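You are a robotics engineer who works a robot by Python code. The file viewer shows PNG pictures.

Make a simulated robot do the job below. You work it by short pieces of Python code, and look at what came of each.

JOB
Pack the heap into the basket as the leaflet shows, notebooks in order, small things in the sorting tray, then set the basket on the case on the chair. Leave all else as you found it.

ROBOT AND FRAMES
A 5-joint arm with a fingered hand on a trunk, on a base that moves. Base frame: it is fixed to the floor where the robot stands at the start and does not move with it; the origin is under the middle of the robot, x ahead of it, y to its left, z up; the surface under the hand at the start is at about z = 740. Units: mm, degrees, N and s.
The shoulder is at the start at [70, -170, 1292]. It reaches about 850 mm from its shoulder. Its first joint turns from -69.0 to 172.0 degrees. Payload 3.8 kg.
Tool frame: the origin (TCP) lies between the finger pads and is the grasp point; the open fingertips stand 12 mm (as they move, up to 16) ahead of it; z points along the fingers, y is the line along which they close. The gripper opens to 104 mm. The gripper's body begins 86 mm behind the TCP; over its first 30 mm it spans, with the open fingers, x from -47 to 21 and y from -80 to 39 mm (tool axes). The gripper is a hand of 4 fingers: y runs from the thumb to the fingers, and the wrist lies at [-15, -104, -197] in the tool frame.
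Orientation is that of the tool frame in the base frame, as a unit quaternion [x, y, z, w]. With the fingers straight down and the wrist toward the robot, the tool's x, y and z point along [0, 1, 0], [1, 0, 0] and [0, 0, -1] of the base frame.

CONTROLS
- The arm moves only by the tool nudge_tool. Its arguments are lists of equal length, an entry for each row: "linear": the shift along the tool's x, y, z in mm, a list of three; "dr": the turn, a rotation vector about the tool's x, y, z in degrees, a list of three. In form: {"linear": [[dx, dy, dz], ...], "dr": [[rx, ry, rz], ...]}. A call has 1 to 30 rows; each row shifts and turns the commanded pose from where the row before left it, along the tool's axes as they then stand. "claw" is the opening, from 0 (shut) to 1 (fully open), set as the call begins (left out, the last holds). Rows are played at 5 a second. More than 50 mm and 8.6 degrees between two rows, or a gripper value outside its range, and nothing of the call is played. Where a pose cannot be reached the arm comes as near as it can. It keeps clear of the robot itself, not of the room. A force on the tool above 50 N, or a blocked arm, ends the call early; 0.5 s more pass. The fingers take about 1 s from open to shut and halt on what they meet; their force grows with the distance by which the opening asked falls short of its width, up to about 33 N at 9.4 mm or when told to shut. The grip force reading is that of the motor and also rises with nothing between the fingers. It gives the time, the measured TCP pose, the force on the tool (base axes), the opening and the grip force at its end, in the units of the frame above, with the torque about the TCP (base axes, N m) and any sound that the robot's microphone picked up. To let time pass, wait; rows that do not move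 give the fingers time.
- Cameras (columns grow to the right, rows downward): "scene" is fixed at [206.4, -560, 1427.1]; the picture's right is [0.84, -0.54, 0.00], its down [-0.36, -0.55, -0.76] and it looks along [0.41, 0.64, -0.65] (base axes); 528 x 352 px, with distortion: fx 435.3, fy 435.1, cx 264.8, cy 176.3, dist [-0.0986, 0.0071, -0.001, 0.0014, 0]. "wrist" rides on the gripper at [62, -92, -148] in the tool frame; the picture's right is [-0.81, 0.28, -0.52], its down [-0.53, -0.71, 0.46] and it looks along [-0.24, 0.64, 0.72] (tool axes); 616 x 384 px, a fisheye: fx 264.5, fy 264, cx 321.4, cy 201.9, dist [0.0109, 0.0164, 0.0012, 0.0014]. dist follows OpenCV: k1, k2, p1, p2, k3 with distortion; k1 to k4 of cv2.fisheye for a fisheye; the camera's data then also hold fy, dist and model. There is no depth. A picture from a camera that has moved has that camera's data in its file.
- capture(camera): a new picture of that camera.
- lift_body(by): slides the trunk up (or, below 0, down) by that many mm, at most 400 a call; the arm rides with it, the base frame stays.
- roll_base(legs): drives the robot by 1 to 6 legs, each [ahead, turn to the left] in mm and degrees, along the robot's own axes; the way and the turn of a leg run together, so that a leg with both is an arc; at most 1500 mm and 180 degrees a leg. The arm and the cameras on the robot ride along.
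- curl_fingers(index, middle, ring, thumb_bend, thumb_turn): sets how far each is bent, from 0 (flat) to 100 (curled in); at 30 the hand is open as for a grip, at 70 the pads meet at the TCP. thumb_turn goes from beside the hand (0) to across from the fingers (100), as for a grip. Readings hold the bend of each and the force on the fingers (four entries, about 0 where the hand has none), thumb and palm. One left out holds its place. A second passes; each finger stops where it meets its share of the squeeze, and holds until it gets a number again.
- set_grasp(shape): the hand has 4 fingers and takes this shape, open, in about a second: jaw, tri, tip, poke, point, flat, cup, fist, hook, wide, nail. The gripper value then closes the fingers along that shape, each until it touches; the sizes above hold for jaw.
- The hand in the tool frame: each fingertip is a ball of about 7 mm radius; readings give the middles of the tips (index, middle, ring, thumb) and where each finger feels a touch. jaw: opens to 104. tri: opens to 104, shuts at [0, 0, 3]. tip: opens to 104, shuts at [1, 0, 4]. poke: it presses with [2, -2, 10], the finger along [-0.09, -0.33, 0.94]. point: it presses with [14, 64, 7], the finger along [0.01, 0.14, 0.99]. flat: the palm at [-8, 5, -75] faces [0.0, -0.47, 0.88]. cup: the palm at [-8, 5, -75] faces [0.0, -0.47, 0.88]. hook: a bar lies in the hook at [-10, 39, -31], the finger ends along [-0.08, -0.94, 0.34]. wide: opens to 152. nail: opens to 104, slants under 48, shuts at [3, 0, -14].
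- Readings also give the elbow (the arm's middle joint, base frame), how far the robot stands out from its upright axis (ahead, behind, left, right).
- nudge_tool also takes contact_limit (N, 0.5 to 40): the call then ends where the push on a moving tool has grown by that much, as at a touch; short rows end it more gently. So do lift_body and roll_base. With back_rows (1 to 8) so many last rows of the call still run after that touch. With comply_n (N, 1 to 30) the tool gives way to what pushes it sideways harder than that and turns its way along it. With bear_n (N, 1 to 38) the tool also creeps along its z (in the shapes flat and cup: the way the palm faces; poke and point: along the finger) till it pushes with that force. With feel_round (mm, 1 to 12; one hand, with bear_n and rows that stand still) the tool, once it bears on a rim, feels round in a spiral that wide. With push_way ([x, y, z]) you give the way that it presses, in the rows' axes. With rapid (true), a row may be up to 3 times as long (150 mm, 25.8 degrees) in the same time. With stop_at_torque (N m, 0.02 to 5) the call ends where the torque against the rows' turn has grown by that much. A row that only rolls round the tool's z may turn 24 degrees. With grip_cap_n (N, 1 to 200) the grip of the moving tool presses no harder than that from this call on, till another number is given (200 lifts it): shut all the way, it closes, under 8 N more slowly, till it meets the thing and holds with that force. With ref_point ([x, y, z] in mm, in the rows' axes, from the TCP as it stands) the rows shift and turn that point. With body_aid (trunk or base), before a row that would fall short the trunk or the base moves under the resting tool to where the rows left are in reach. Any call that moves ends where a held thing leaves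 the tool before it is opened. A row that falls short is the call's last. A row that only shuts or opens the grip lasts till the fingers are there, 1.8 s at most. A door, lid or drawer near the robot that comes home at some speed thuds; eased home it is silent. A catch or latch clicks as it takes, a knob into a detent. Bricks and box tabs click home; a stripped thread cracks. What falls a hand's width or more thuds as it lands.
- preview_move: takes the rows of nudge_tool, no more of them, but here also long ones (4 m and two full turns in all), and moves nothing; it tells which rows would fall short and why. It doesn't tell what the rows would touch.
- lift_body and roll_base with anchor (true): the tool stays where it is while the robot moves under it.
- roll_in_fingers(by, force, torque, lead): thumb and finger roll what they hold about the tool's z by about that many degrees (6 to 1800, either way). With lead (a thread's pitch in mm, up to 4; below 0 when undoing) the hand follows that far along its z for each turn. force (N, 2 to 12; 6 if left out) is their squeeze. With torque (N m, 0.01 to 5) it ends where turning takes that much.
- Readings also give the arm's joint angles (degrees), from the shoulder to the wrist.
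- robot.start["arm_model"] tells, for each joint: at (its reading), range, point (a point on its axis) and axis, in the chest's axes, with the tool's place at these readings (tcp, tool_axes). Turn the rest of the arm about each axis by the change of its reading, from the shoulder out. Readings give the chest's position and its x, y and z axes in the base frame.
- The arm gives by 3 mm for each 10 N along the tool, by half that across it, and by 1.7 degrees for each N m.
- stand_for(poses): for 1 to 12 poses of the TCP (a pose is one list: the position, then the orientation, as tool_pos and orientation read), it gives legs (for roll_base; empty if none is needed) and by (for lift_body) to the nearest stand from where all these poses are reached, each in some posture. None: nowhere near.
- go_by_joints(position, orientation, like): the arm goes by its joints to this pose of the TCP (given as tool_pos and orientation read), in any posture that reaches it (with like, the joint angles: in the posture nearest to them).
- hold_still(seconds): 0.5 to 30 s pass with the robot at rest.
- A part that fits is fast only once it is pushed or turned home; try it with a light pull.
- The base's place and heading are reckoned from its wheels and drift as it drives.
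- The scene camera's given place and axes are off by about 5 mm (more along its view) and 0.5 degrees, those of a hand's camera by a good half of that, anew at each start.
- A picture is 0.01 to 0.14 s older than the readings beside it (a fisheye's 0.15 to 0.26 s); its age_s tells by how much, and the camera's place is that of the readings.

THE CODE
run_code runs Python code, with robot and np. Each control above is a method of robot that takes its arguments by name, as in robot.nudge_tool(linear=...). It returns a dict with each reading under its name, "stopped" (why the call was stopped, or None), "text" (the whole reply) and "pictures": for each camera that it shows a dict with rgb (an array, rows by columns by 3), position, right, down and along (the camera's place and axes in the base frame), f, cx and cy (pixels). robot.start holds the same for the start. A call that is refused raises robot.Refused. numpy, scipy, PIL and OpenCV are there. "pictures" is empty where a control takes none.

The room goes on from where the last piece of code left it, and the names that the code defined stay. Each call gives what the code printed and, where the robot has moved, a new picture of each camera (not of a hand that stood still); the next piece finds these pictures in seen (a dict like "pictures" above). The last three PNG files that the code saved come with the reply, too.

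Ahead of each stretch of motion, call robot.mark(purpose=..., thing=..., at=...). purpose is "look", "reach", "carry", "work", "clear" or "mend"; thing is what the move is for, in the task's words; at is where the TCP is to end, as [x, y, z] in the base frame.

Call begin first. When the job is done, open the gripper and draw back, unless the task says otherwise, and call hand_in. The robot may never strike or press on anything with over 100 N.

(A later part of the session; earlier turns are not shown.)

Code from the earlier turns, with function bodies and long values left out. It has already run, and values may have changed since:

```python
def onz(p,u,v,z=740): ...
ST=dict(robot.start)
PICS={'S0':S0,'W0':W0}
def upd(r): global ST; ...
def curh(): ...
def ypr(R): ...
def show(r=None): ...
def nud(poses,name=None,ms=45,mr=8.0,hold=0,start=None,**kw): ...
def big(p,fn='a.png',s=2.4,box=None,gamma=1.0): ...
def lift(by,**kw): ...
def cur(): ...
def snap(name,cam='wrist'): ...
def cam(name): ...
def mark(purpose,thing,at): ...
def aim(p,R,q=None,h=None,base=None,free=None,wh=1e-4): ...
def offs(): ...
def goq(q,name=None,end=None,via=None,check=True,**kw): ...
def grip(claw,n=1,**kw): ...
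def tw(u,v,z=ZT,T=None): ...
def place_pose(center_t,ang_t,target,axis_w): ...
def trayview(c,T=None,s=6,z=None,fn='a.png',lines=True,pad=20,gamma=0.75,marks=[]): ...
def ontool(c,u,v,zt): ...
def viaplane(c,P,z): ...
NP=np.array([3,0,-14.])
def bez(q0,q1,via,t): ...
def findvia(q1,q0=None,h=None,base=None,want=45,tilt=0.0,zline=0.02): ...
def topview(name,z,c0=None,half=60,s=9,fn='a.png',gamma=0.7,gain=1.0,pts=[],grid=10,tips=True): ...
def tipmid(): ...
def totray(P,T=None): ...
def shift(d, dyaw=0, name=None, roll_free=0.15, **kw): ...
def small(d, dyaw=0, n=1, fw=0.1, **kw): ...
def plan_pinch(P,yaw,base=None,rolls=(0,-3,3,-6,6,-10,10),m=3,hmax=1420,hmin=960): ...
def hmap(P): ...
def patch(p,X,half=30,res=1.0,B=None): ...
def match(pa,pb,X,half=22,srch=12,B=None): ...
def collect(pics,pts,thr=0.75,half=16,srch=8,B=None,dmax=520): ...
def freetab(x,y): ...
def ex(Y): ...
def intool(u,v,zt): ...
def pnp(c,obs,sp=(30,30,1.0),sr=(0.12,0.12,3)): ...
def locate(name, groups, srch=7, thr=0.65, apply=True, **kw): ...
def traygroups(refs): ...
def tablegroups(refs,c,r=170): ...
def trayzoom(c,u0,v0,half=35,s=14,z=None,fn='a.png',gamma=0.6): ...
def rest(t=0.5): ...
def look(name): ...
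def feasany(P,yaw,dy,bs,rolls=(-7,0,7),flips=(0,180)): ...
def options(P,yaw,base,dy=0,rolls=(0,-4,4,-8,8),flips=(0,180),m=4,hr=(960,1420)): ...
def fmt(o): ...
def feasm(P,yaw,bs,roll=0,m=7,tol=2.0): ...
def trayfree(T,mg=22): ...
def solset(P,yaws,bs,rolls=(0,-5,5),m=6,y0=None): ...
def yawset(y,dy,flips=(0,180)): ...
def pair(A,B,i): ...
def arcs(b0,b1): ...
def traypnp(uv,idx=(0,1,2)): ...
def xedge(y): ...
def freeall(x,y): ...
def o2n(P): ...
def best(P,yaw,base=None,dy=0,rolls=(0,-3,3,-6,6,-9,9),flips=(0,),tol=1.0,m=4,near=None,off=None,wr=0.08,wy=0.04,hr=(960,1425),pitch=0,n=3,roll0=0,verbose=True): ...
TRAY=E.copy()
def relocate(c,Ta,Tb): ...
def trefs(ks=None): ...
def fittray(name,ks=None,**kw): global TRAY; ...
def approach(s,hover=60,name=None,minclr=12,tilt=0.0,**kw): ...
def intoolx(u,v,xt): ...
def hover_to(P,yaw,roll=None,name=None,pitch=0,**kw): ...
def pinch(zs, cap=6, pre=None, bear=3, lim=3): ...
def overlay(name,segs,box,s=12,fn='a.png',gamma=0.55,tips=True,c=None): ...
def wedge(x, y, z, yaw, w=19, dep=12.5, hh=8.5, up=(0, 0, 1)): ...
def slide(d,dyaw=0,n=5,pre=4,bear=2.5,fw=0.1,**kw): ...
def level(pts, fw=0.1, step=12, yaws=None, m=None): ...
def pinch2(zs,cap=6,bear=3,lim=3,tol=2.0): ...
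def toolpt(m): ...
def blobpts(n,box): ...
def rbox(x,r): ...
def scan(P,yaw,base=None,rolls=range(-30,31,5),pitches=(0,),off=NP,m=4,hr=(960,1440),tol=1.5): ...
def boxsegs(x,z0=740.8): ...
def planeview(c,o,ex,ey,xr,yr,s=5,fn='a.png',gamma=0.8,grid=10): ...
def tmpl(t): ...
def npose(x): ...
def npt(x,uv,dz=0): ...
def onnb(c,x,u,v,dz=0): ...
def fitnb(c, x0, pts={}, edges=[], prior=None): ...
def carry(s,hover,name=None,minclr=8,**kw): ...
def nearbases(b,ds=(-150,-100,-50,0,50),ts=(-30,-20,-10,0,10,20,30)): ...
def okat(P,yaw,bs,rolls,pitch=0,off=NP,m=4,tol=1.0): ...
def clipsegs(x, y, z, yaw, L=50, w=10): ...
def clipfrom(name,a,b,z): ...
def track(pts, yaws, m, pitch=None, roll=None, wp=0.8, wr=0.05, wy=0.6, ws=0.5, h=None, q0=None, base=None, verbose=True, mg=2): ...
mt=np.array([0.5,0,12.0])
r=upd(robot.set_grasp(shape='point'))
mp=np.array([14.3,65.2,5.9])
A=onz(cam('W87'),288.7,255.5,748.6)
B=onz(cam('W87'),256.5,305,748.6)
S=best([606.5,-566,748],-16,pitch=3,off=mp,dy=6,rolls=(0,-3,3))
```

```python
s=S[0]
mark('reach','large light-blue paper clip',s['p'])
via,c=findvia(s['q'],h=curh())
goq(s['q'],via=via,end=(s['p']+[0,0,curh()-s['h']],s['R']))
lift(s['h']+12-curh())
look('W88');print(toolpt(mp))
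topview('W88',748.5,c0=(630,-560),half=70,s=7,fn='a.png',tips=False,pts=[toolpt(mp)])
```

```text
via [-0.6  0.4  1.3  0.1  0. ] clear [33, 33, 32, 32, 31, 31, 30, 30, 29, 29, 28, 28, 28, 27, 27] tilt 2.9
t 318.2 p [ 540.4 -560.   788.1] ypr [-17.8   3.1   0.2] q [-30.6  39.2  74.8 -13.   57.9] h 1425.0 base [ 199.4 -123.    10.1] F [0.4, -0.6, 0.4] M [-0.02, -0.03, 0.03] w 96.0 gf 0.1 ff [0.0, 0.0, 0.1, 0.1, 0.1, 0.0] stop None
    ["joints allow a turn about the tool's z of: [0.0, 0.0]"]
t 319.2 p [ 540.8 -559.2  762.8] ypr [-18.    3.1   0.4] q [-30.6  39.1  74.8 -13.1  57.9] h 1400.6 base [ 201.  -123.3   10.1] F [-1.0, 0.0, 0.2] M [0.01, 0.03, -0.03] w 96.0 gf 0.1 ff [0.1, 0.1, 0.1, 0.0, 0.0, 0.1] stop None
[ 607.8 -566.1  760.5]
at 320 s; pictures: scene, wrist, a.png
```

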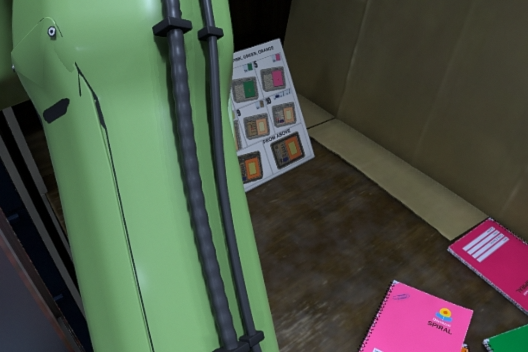

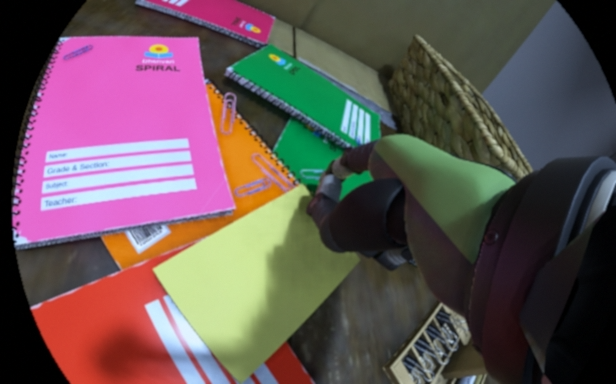

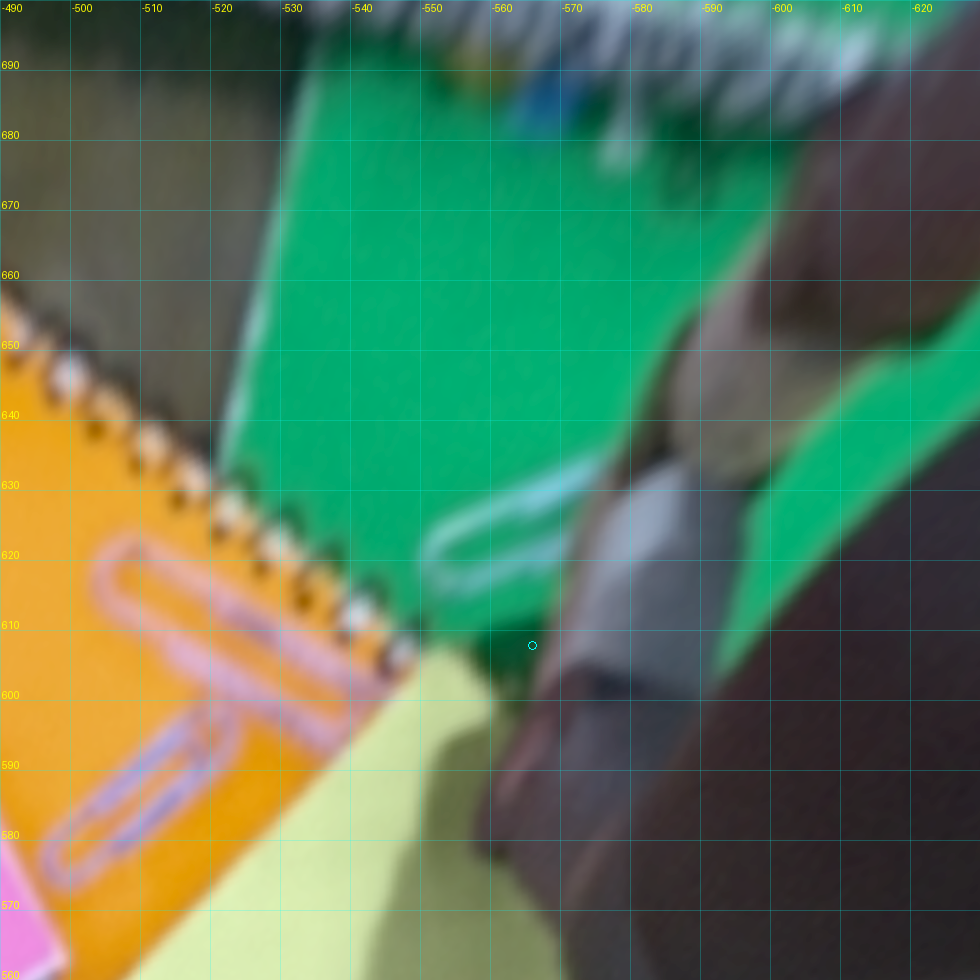

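```python
r=lift(746.5-toolpt(mp)[2],contact_limit=1.5)
print(r.get('touch'),ST['fingertips'],toolpt(mp))
r=rest();print(r.get('touch'),r['finger forces'],toolpt(mp))
snap('W89');topview('W89',748.5,c0=(630,-560),half=70,s=7,fn='a.png',tips=False,pts=[toolpt(mp)])
```

```text
t 321.1 p [ 540.3 -559.8  750.2] ypr [-17.9   3.3   0.2] q [-30.2  38.9  74.  -12.6  57.6] h 1390.0 base [ 201.  -122.7   10.1] F [0.0, 0.5, 0.2] M [-0.02, -0.06, 0.01] w 96.0 gf 0.0 ff [0.8, 0.0, 0.0, 0.0, 0.0, 0.0] stop None
    ['touch: [[13.4, 62.0, 6.6], -, -, -]']
[[13.4, 62.0, 6.6], None, None, None] [[13.7, 63.1, 0.3], [-9.8, -6.9, -57.9], [-25.5, -10.5, -63.3], [18.8, 30.8, -27.2]] [ 607.  -566.3  748.1]
[[13.8, 61.9, 6.2], None, None, None] [1.0, 0.0, 0.0, 0.1, 0.0, 0.0] [ 607.2 -566.4  748. ]
at 322 s; pictures: scene, wrist, a.png
```

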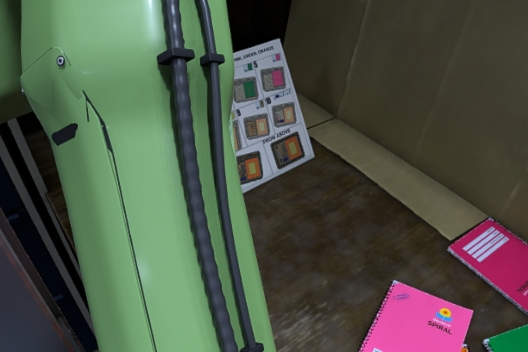

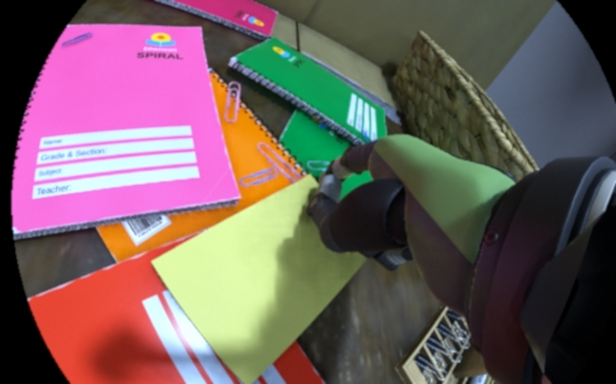

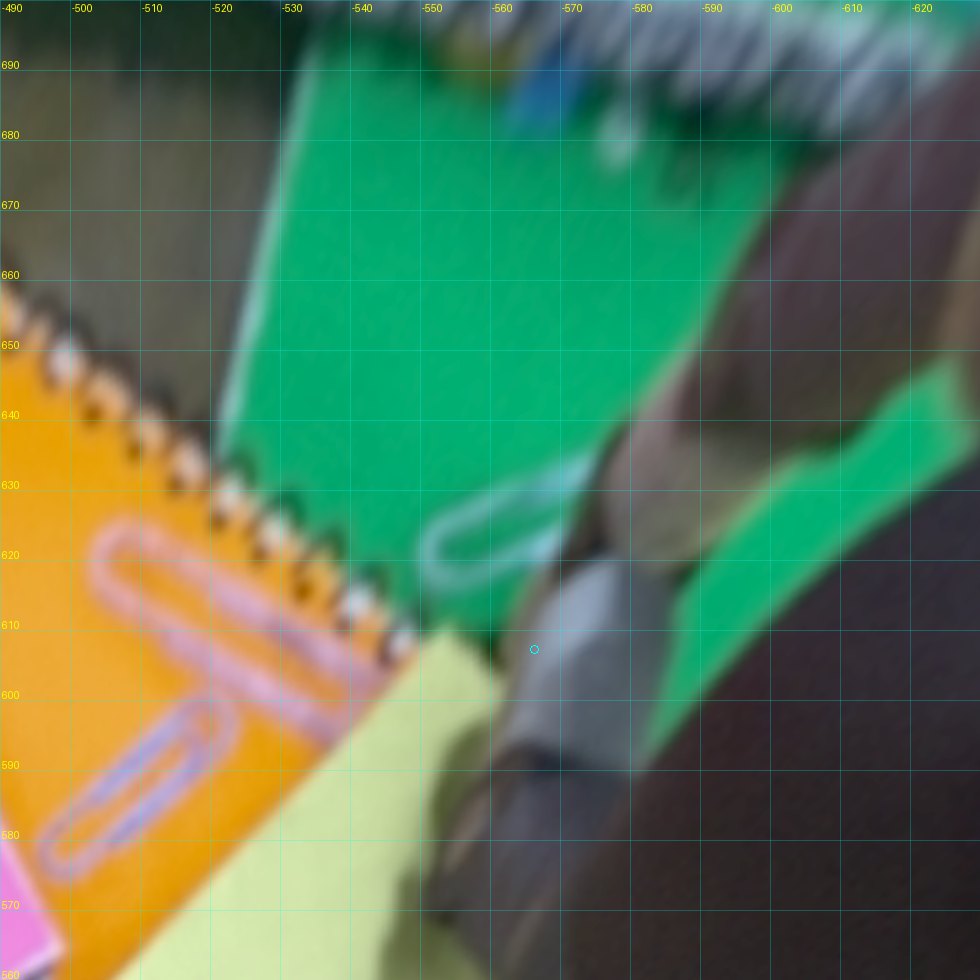

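```python
mp=np.array([13.7,63.1,6.6])
mark('work','large light-blue paper clip',cur()[0]+[31,12,0])
P0=toolpt(mp);print(P0)
way=np.array([P0[:2],[614,-560.5],[622,-556.5],[630,-554.5],[638.5,-553.5]])
def dens(way,step):
    way=np.array(way,float);d=np.r_[0,np.cumsum(np.linalg.norm(np.diff(way,axis=0),axis=1))];n=max(1,int(np.ceil(d[-1]/step)));t=np.linspace(0,d[-1],n+1)[1:]
    return np.stack([np.interp(t,d,way[:,k]) for k in range(way.shape[1])],1)
pts=np.c_[dens(way,4),np.full(len(dens(way,4)),P0[2])]
ps,Q=track(pts,[-18]*len(pts),mp,pitch=3.2,roll=0,wp=0.5,wr=0.1,wy=0.1)
r=nud(ps,bear_n=1.2,hold=1);print(r.get('touch'),ST['fingertips'][0],toolpt(mp))
look('W90');topview('W90',748.5,c0=(640,-560),half=70,s=7,fn='a.png',tips=False,pts=[toolpt(mp)])
```

```text
[ 605.1 -566.3  747.1]
   0 q [-30.  39.  74. -13.  57.] ypr [-18.    3.2   0. ] err 0.0
   3 q [-28.  38.  75. -16.  56.] ypr [-18.4   3.3  -0.5] err 0.0
   6 q [-27.  37.  75. -18.  55.] ypr [-18.9   3.3  -1.1] err 0.0
   9 q [-25.  36.  75. -20.  54.] ypr [-19.5   3.3  -1.7] err 0.0
t 324.2 p [ 574.5 -544.5  751.6] ypr [-19.7   3.1  -1.8] q [-24.8  36.3  75.2 -20.4  53.8] h 1390.0 base [ 200.8 -122.7   10.1] F [0.2, -1.4, 0.8] M [-0.02, -0.09, 0.02] w 96.0 gf 0.1 ff [1.3, 0.0, 0.0, 0.0, 0.0, 0.0] stop None
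    ['touch: [[16.8, 66.3, 5.6], -, -, -]', "joints allow a turn about the tool's z of: [0.0, 0.0]"]
[[16.8, 66.3, 5.6], None, None, None] [13.6, 62.1, 0.3] [ 638.7 -553.2  748. ]
at 325 s; pictures: scene, wrist, a.png
```

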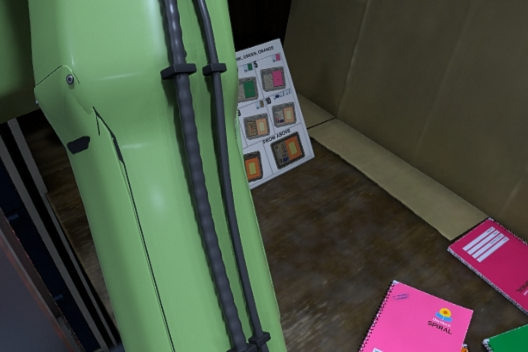

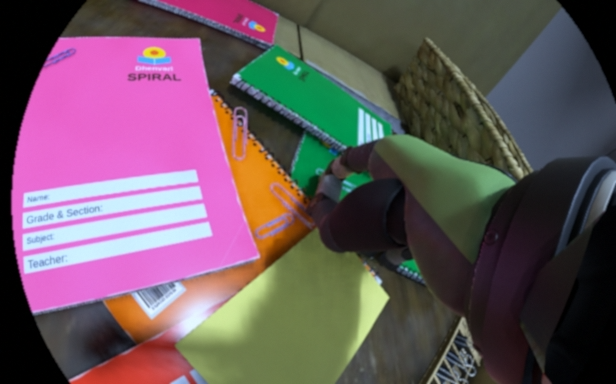

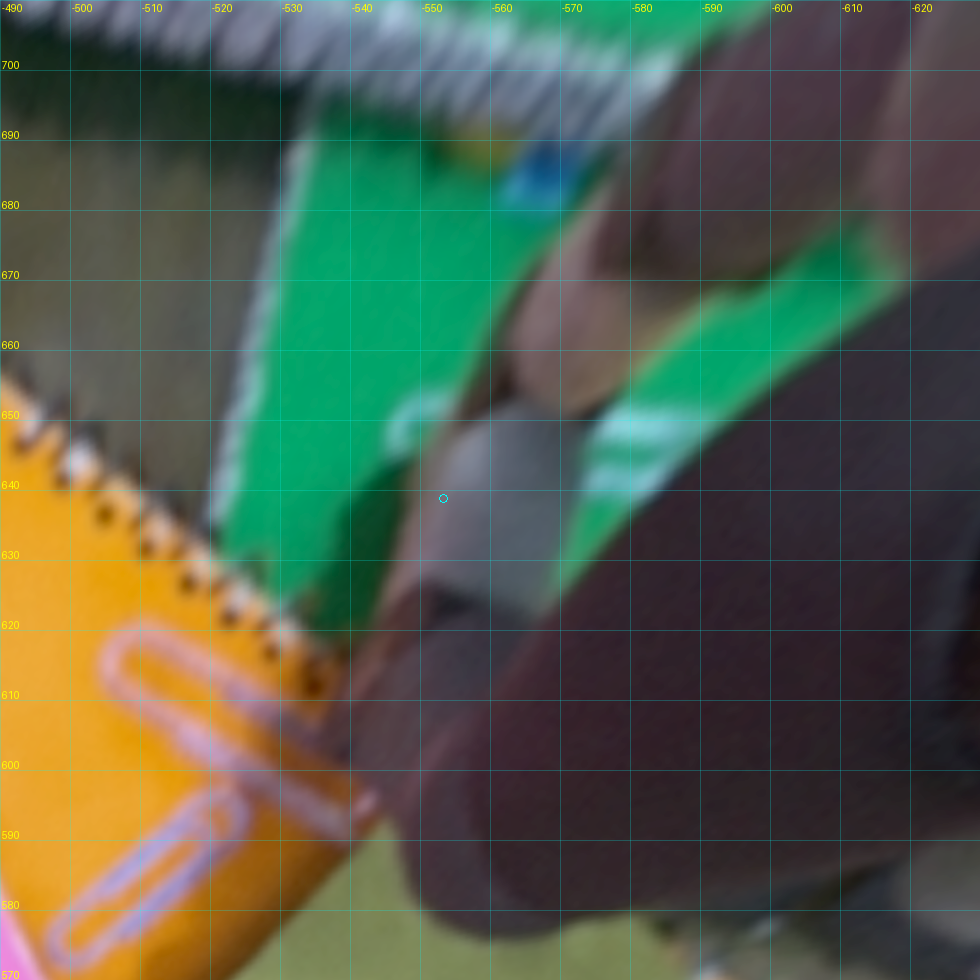

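```python
P0=toolpt(mp);print(P0)
pts=[P0+[-1.5,-1,4],[640,-564,P0[2]+5],[644.5,-573,P0[2]+5],[645.6,-575.4,P0[2]+3]]
ps,Q=track(pts,[-19]*len(pts),mp,pitch=3.2,roll=-1,wp=0.5,wr=0.1,wy=0.1)
r=nud(ps)
r=nud([],hold=5,bear_n=1.5);print(r.get('touch'),ST['fingertips'][0],toolpt(mp))
look('W91');topview('W91',748.5,c0=(640,-560),half=70,s=7,fn='a.png',tips=False,pts=[toolpt(mp)])
```

```text
[ 638.8 -553.4  747.9]
   0 q [-26.  37.  76. -20.  54.] ypr [-19.    3.3  -1.9] err 0.04
   3 q [-23.  38.  73. -21.  55.] ypr [-21.3   3.4  -3.2] err 0.01
t 326.2 p [ 579.5 -564.5  753.6] ypr [-21.2   3.5  -3. ] q [-23.5  37.5  73.  -20.6  54.7] h 1390.0 base [ 201.1 -122.8   10.1] F [0.2, -0.2, -0.2] M [-0.01, -0.02, 0.02] w 96.0 gf 0.0 ff [0.0, 0.1, 0.0, 0.0, 0.0, 0.0] stop None
    ["joints allow a turn about the tool's z of: [0.0, 0.0]"]
t 327.4 p [ 580.9 -564.4  751.4] ypr [-21.2   3.5  -3. ] q [-23.1  37.2  72.2 -20.1  54.4] h 1390.0 base [ 201.  -122.7   10.1] F [-0.2, 0.5, 0.0] M [0.03, -0.07, -0.02] w 96.0 gf 0.1 ff [0.8, 0.0, 0.0, 0.0, 0.1, 0.0] stop None
    ['mean force: [0.07, -0.29, 0.27]', 'touch: [[14.8, 62.6, 5.4], -, -, -]', "joints allow a turn about the tool's z of: [0.0, 0.0]"]
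[[14.8, 62.6, 5.4], None, None, None] [13.7, 62.6, 0.3] [ 644.9 -574.9  748. ]
at 328 s; pictures: scene, wrist, a.png
```

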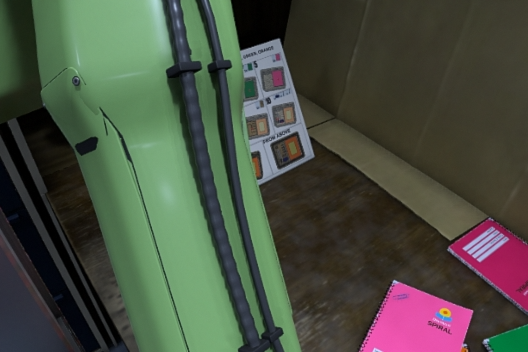

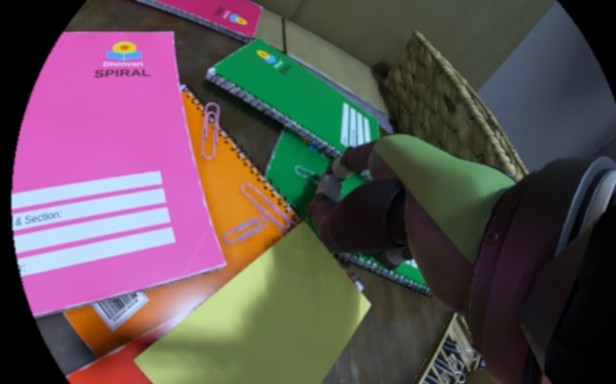

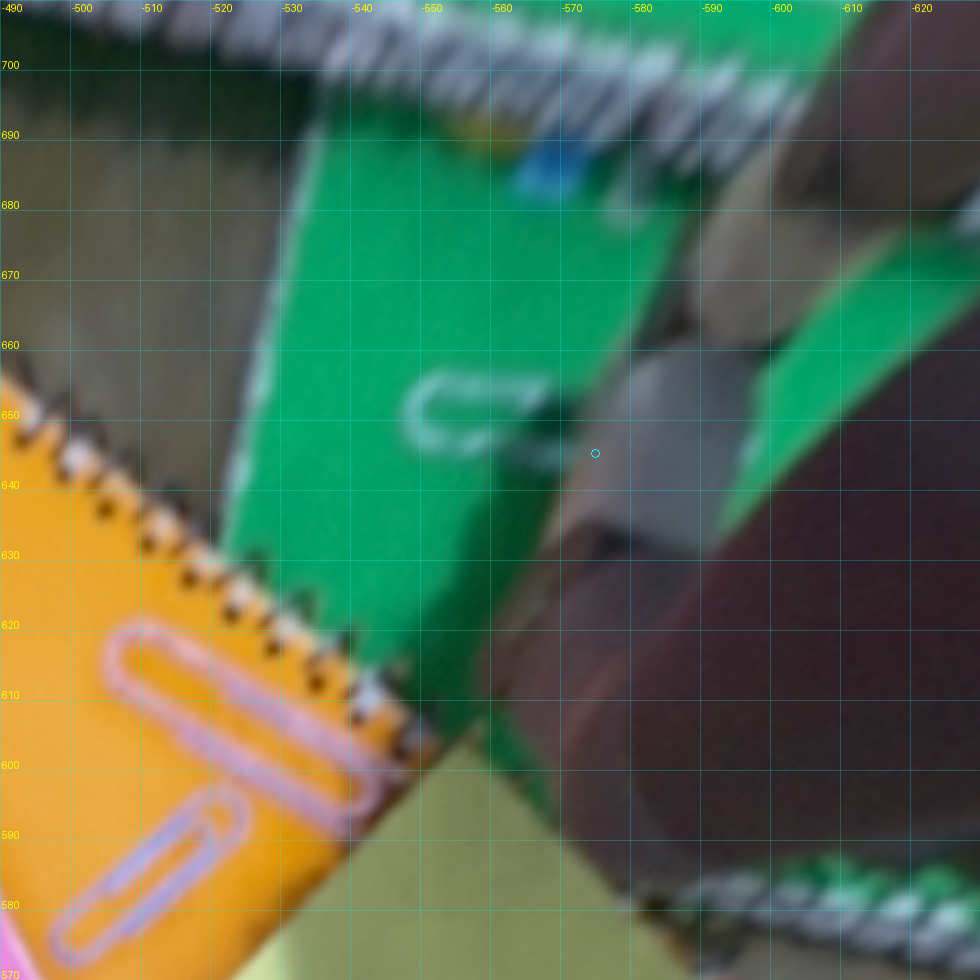

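```python
P0=toolpt(mp);print(P0)
d=dens([P0[:2],P0[:2]+[7,17]],4);pts=np.c_[d,np.full(len(d),P0[2]-0.3)]
ps,Q=track(pts,[-21]*len(pts),mp,pitch=3.5,roll=-2,wp=0.5,wr=0.1,wy=0.1)
r=nud(ps,bear_n=1.8,hold=1);print(r.get('touch'),ST['fingertips'][0],toolpt(mp))
look('W92');topview('W92',748.5,c0=(650,-550),half=70,s=7,fn='a.png',tips=False,pts=[toolpt(mp)])
```

```text
[ 645.2 -575.1  748.3]
   0 q [-23.  37.  72. -20.  54.] ypr [-21.2   3.5  -2.7] err 0.0
   3 q [-22.  36.  73. -21.  54.] ypr [-21.2   3.5  -2.2] err 0.0
   4 q [-22.  36.  74. -22.  54.] ypr [-21.2   3.5  -2. ] err 0.0
t 329.3 p [ 590.2 -548.6  751.2] ypr [-21.1   3.7  -2.2] q [-21.9  35.8  73.  -21.3  53.2] h 1390.0 base [ 200.8 -122.6   10.1] F [0.1, -0.8, 3.4] M [0.0, -0.17, -0.04] w 95.8 gf 0.1 ff [2.8, 0.0, 0.0, 0.1, 0.1, 0.0] stop None
    ['touch: [[14.7, 62.1, 5.0], -, -, -]', "joints allow a turn about the tool's z of: [0.0, 0.0]"]
[[14.7, 62.1, 5.0], None, None, None] [13.0, 63.0, -0.5] [ 654.2 -558.8  748.1]
at 330 s; pictures: scene, wrist, a.png
```

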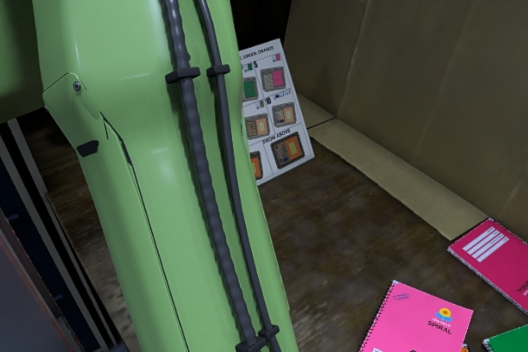

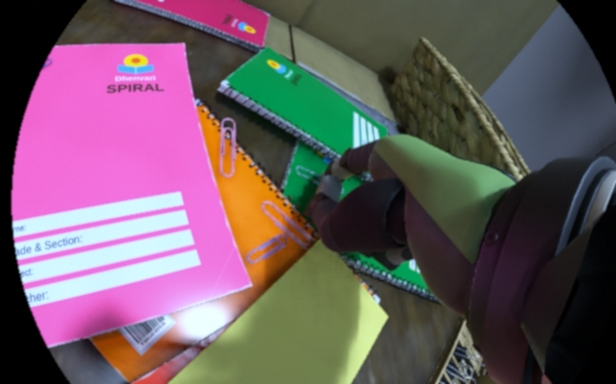

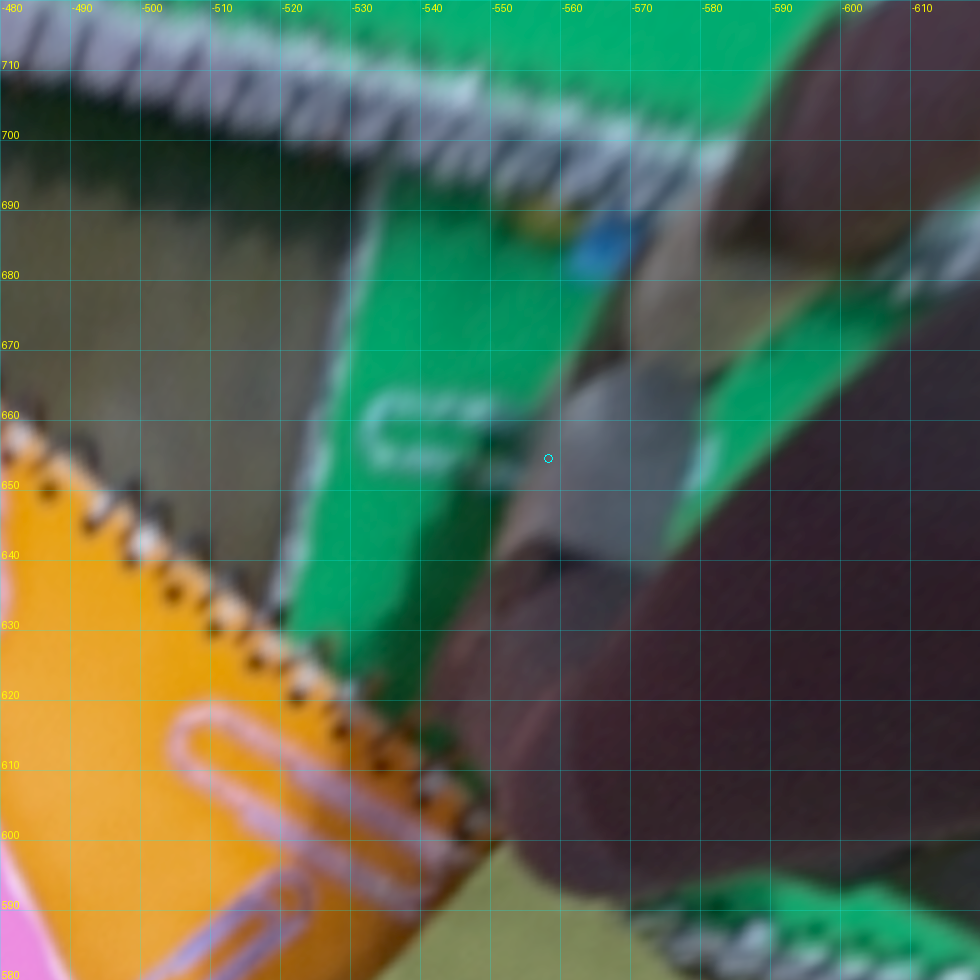

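```python
def padslide(d,yaw=None,bear=1.8,step=4,pitch=None,roll=None,dz=0,pre=0,wy=0.1,**kw):
    P0=toolpt(mp);e=ypr(cur()[1]);way=[P0[:2]]+[P0[:2]+np.array(a,float) for a in (d if np.ndim(d)==2 else [d])]
    d=dens(way,step);pts=np.c_[d,P0[2]+dz*np.arange(1,len(d)+1)/len(d)]
    ps,Q=track(pts,[e[0] if yaw is None else yaw]*len(pts),mp,pitch=e[1] if pitch is None else pitch,roll=e[2] if roll is None else roll,wp=0.5,wr=0.1,wy=wy)
    r=nud([cur()]*pre+ps,bear_n=bear,hold=1,**kw);print(r.get('touch'),ST['fingertips'][0],toolpt(mp));return r
padslide([4,24.5],bear=1.6)
look('W93');topview('W93',748.5,c0=(650,-530),half=70,s=7,fn='a.png',tips=False,pts=[toolpt(mp)])
```

```text
0 q [-22.  36.  73. -22.  53.] ypr [-20.9   3.6  -2. ] err 0.0
   3 q [-22.  35.  74. -22.  52.] ypr [-20.5   3.6  -1.5] err 0.0
   6 q [-22.  34.  75. -23.  52.] ypr [-20.1   3.6  -1. ] err 0.0
t 331.7 p [ 593.3 -525.1  751.3] ypr [-20.1   3.5  -1.1] q [-21.8  34.2  75.5 -22.8  51.7] h 1390.0 base [ 200.9 -122.6   10.1] F [0.1, -0.7, 2.2] M [-0.04, -0.15, -0.03] w 96.2 gf 0.0 ff [2.1, 0.1, 0.0, 0.0, 0.0, 0.0] stop None
    ['touch: [[13.8, 62.0, 5.4], -, -, -]', "joints allow a turn about the tool's z of: [0.0, 0.0]"]
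[[13.8, 62.0, 5.4], None, None, None] [13.9, 62.5, 0.5] [ 657.5 -534.1  748.3]
at 332 s; pictures: scene, wrist, a.png
```

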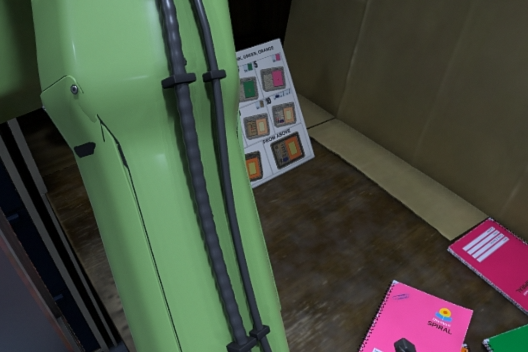

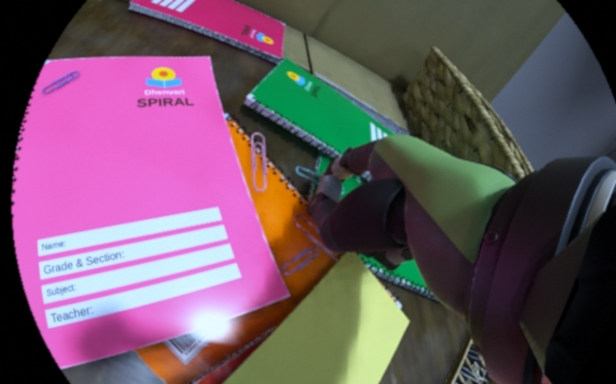

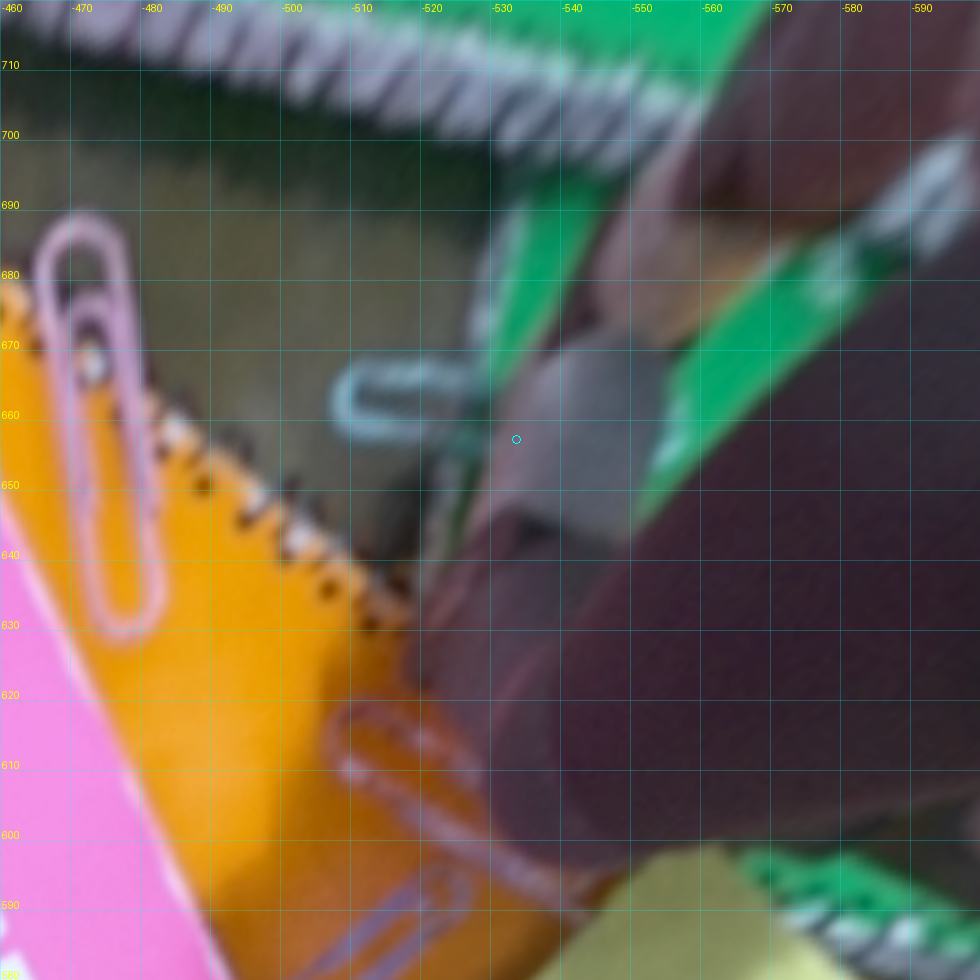

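```python
mb=np.array([0,0,3.6])
for yw in (-20,-15,-10,-5): print(yw,scan([662.5,-516.5,749.5],yw,pitches=(0,1,2,3),off=mb,rolls=range(-12,13,4),tol=0.4))
```

```text
-20 {(0, -12): (1340, 1348), (0, -8): (1408, 1424), (0, 12): (1184, 1184), (1, -12): (1324, 1332), (1, -8): (1388, 1400), (1, 0): (1180, 1180), (2, -12): (1308, 1316), (2, -8): (1364, 1380), (2, 0): (1176, 1176), (2, 4): (1176, 1176), (3, -12): (1292, 1300), (3, -8): (1344, 1356), (3, -4): (1432, 1436), (3, 0): (1172, 1172)}
-15 {(0, -12): (1380, 1396), (0, 0): (1180, 1180), (1, -12): (1364, 1376), (1, 4): (1180, 1180), (2, -12): (1344, 1356), (2, -4): (1176, 1176), (2, 0): (1176, 1176), (3, -12): (1328, 1336), (3, -8): (1408, 1436), (3, -4): (1172, 1172)}
-10 {(0, -4): (1180, 1180), (0, 0): (1180, 1180), (1, -12): (1432, 1436), (1, -8): (1176, 1176), (1, -4): (1176, 1176), (2, -12): (1404, 1432), (2, -8): (1172, 1172), (3, -12): (1380, 1400), (3, -8): (1168, 1168), (3, -4): (1172, 1172), (3, 0): (1176, 1176)}
-5 {(0, -8): (1176, 1176), (0, 4): (1184, 1184), (1, -12): (1172, 1172), (2, -12): (1168, 1168), (2, -4): (1176, 1176), (2, 0): (1180, 1180), (3, -12): (1164, 1164), (3, 12): (1188, 1188)}
at 332 s; pictures: none, as the robot has not moved
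```

```python
S=best([662.5,-516.5,749.8],-15,pitch=2,off=mb,rolls=(0,),roll0=-10,tol=0.4,hr=(1300,1440));s=S[0]
mark('reach','large light-blue paper clip',s['p'])
lift(max(28,s['h']+26-curh()))
r=upd(robot.set_grasp(shape='tip'))
via,c=findvia(s['q'],h=curh())
goq(s['q'],via=via,end=(s['p']+[0,0,curh()-s['h']],s['R']),claw=0.19,grip_cap_n=6)
lift(s['h']+22-curh())
look('W94');topview('W94',748.8,c0=(660,-520),half=50,s=9,fn='a.png');print(toolpt(mb),ST['fingertips'])
```

```text
0.2 yaw -15(+0) roll -10 h 1392 m 52 q [-8, 30, 68, -30, 34] err 0.0
t 333.4 p [ 593.  -524.8  777.6] ypr [-20.    3.2  -1.2] q [-21.9  34.   75.7 -23.   51.6] h 1416.9 base [ 200.5 -124.1   10.1] F [0.3, 0.6, 0.6] M [0.01, 0.03, -0.01] w 0.1 gf 0.1 ff [0.1, 0.0, 0.1, 0.0, 0.0, 0.0] stop None
via [-0.1  0.   0.4  0.   0. ] clear [18, 17, 17, 17, 17, 17, 17, 17, 17, 17, 17, 17, 17, 17, 17] tilt 9.7
t 336.2 p [ 662.3 -514.4  779.4] ypr [-15.3   1.9  -9.8] q [ -8.   29.6  68.8 -31.1  34.2] h 1416.9 base [ 200.1 -123.7   10.1] F [-0.3, 0.1, 0.0] M [0.0, -0.01, 0.02] w 23.7 gf 0.1 ff [0.1, 0.2, 0.0, 0.0, 0.1, 0.0] stop None
    ["joints allow a turn about the tool's z of: [0.0, 0.0]"]
t 336.8 p [ 662.  -514.7  776.3] ypr [-15.1   1.8  -9.7] q [ -7.6  29.4  67.9 -30.4  34. ] h 1416.9 base [ 200.5 -123.6   10.1] F [-0.6, -0.7, -0.5] M [-0.05, -0.01, -0.03] w 20.8 gf 0.0 ff [0.1, 0.0, 0.1, 0.0, 0.0, 0.1] stop None
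tips [ 678.9 -518.1  773.1] [ 645.2 -509.3  772.8] mid [ 662.1 -513.7  773. ]
[ 661.7 -515.3  772.8] [[1.8, 17.3, 3.5], [-8.7, -3.6, -47.1], [-25.7, -6.1, -56.2], [1.4, -17.5, 2.7]]
at 337 s; pictures: scene, wrist, a.png
```

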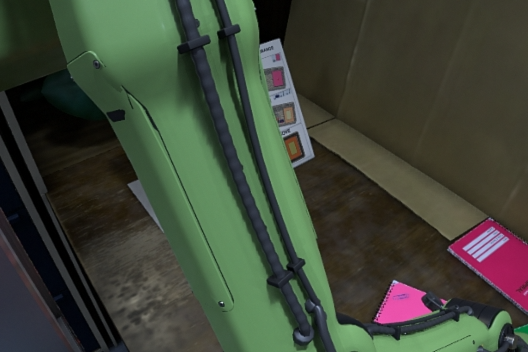

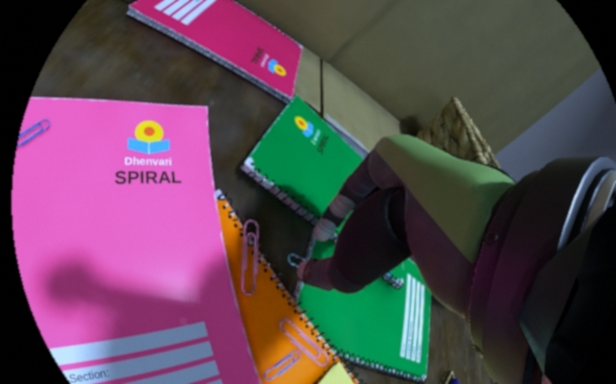

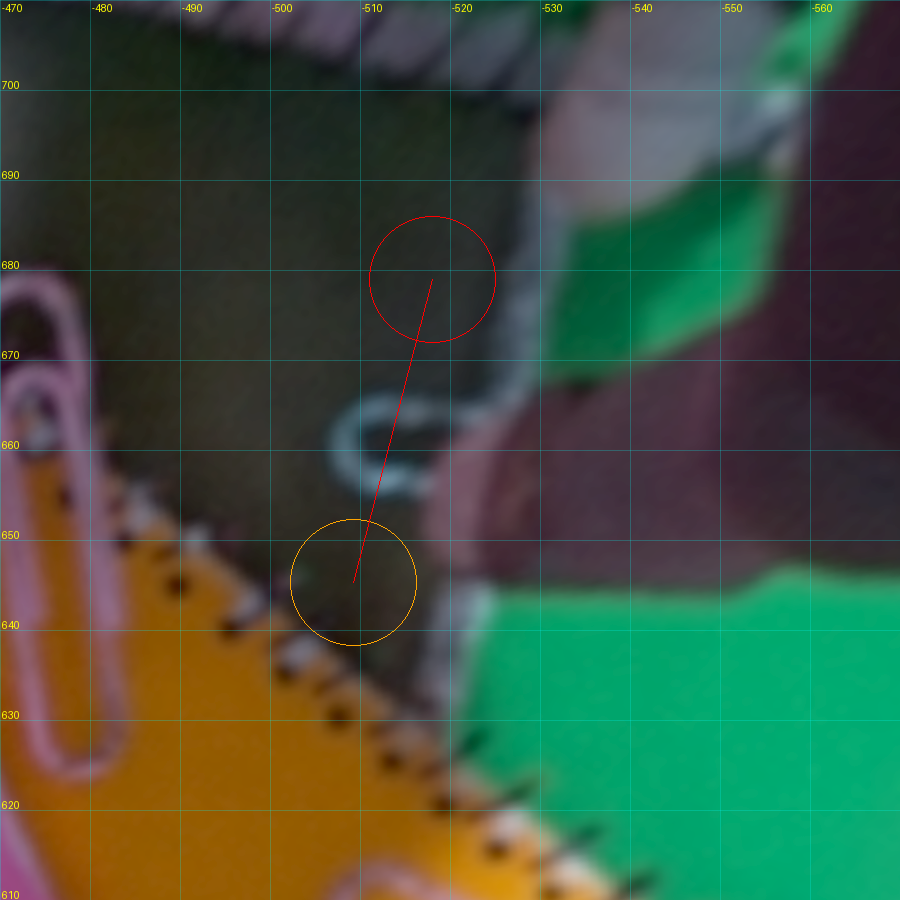

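```python
small([-1.0,-2.6,-6],n=2)
r=lift(748.0-tipmid()[2],contact_limit=2)
print(r.get('touch'),ST['fingertips'],tipmid())
look('W95');topview('W95',748.8,c0=(660,-520),half=50,s=9,fn='a.png');print(ST['finger forces'])
```

```text
small: lean [ 0.1 -0.1 -0.1] err 0.0
t 338.4 p [ 660.5 -516.6  769.8] ypr [-15.1   1.9  -9.7] q [ -6.9  29.   65.5 -28.6  33.5] h 1416.9 base [ 200.3 -123.6   10.1] F [-0.7, 0.0, 0.2] M [-0.03, 0.04, 0.04] w 20.8 gf 0.1 ff [0.0, 0.0, 0.0, 0.0, 0.0, 0.0] stop None
    ["joints allow a turn about the tool's z of: [0.0, 0.0]"]
t 340.2 p [ 661.9 -518.1  754.2] ypr [-15.3   1.9 -10. ] q [ -7.6  29.5  67.2 -29.8  34. ] h 1395.8 base [ 201.5 -122.4   10.1] F [0.7, -0.4, -0.1] M [0.0, 0.02, 0.02] w 17.4 gf 0.1 ff [0.0, 0.0, 0.1, 0.0, 1.3, 0.1] stop the force on the tool changed by as much as was asked; the commanded pose is now the measured one
    ['touch: [-, -, -, [3.3, -28.6, -6.5]]', 'stopped: the force on the tool changed by as much as was asked; the commanded pose is now the measured one']
[None, None, None, [3.3, -28.6, -6.5]] [[0.7, 16.9, 5.3], [-8.7, -3.6, -47.1], [-25.7, -6.1, -56.2], [-0.2, -17.1, 3.1]] [ 661.8 -518.6  750. ]
tips [ 678.5 -523.   749.5] [ 645.1 -514.9  750.7] mid [ 661.8 -518.9  750.1]
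[0.1, 0.0, 0.0, 0.0, 1.4, 0.0]
at 341 s; pictures: scene, wrist, a.png
```

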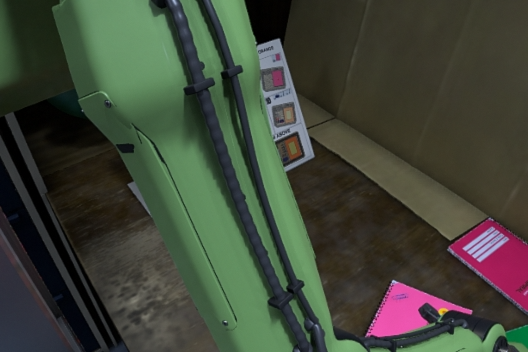

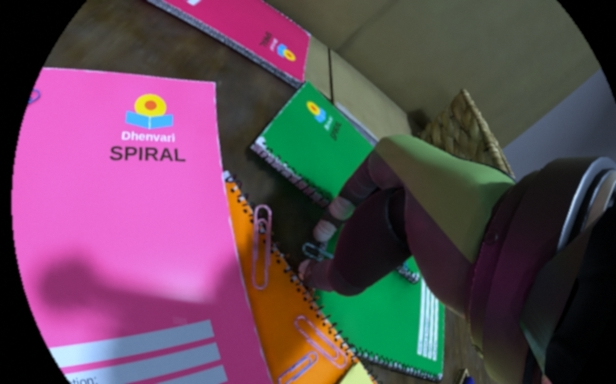

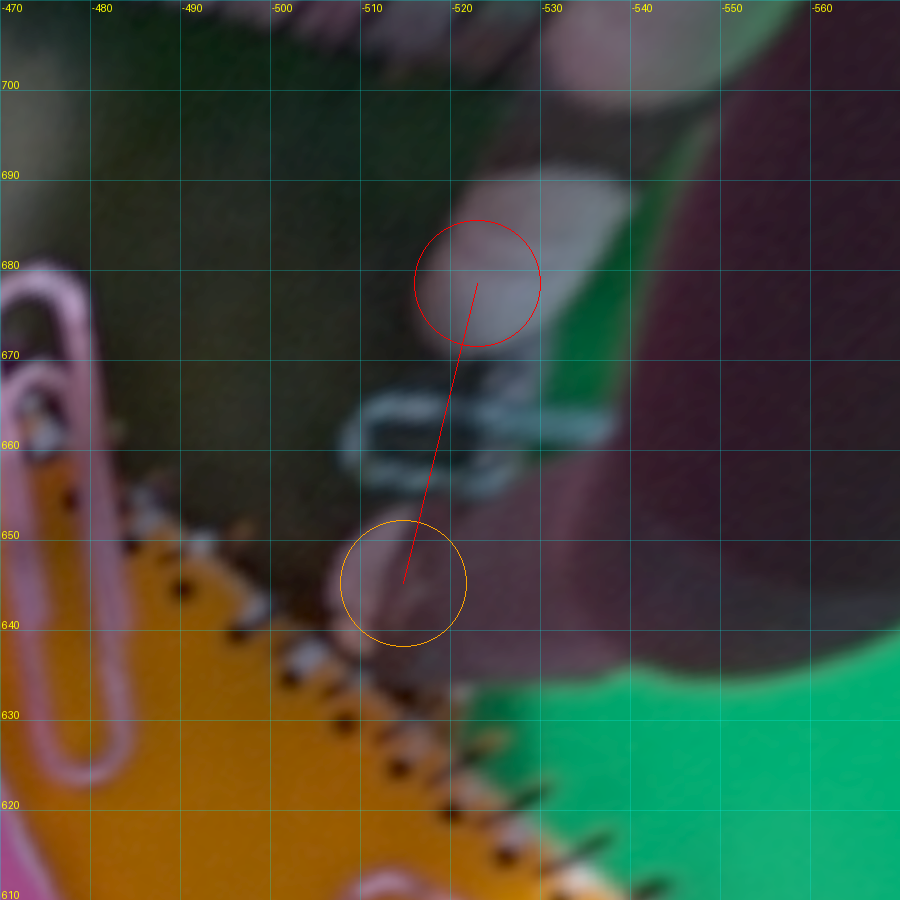

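```python
r=upd(robot.nudge_tool(linear=[[0.5,0,0.9]]+[[0,0,0]]*4,dr=[[0,0,0]]*5,claw=0,grip_cap_n=6));show(r);print(ST['fingertips'],tipmid())
snap('W96');big(PICS['W96'],'a.png',s=8,box=(270,200,380,310),gamma=0.55)
if ST['gripper_width']>3:
    mark('carry','large light-blue paper clip',tw(126,98,760))
    lift(22);print(ST.get('touch'),ST['fingertips'])
    look('W97');big(PICS['W97'],'b.png',s=8,box=(270,200,380,310),gamma=0.55)
```

```text
t 342.2 p [ 659.6 -516.5  753.3] ypr [-15.2   2.   -9.8] q [ -7.6  29.4  67.1 -29.7  34. ] h 1395.1 base [ 199.9 -121.8   10.1] F [-1.1, 2.3, 2.2] M [-0.01, 0.03, 0.03] w 0.2 gf 6.0 ff [6.0, 0.0, 0.0, 0.0, 6.0, 0.0] stop None
    ['mean force: [-0.54, 0.88, 2.61]', 'touch: [[-1.0, -0.1, 7.9], -, -, [0.4, -4.8, 5.2]]', "joints allow a turn about the tool's z of: [0.0, 0.0]"]
[[2.6, 2.5, 3.8], [-9.3, -4.3, -51.6], [-25.0, -7.0, -60.6], [-0.9, -11.2, 3.0]] [ 655.6 -515.1  749.7]
at 342 s; pictures: scene, wrist, a.png
```

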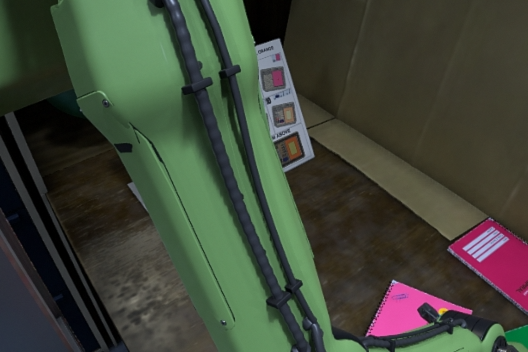

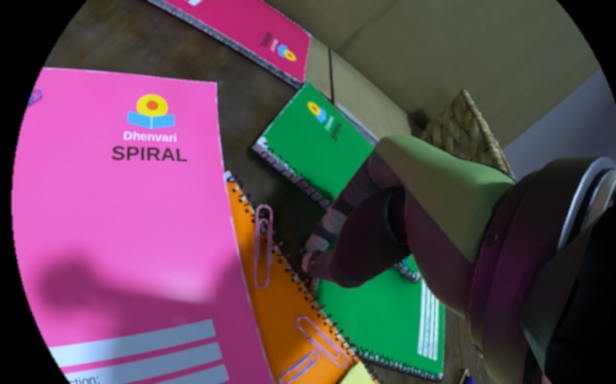

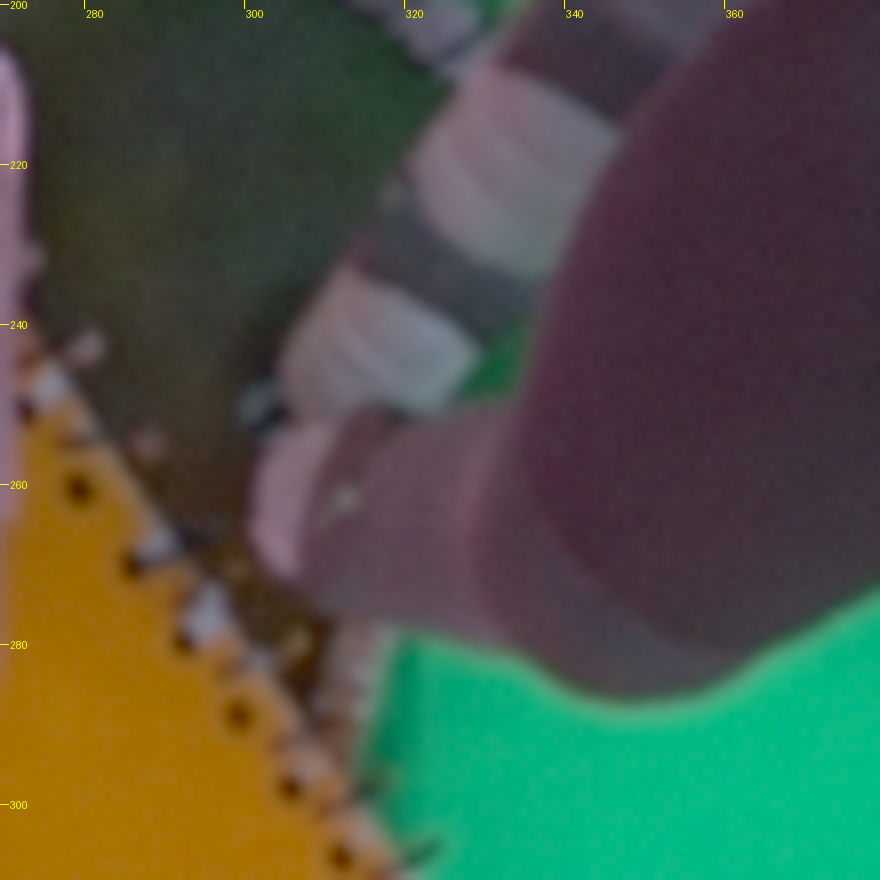

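```python
mark('carry','large light-blue paper clip',tw(126,98,760))
r=lift(25);print(r.get('touch'),ST['fingertips'])
look('W97');big(PICS['W97'],'b.png',s=8,box=(270,200,380,310),gamma=0.55);print(ST['finger forces'])
```

```text
t 343.2 p [ 661.6 -518.1  777.8] ypr [-15.3   1.9  -9.6] q [ -7.2  29.2  65.8 -28.9  33.7] h 1423.1 base [ 201.  -123.    10.1] F [-0.7, 0.5, 1.2] M [0.02, 0.01, 0.0] w 0.2 gf 2.8 ff [4.5, 0.0, 0.1, 0.0, 3.9, 0.0] stop None
    ['touch: [[-1.8, -0.2, 6.5], -, -, [0.0, -5.5, 5.4]]']
[[-1.8, -0.2, 6.5], None, None, [0.0, -5.5, 5.4]] [[2.0, -0.1, 3.8], [-9.0, -2.6, -54.0], [-24.9, -6.7, -61.6], [0.2, -12.4, 3.5]]
[4.5, 0.0, 0.0, 0.0, 3.9, 0.1]
at 344 s; pictures: scene, wrist, b.png
```

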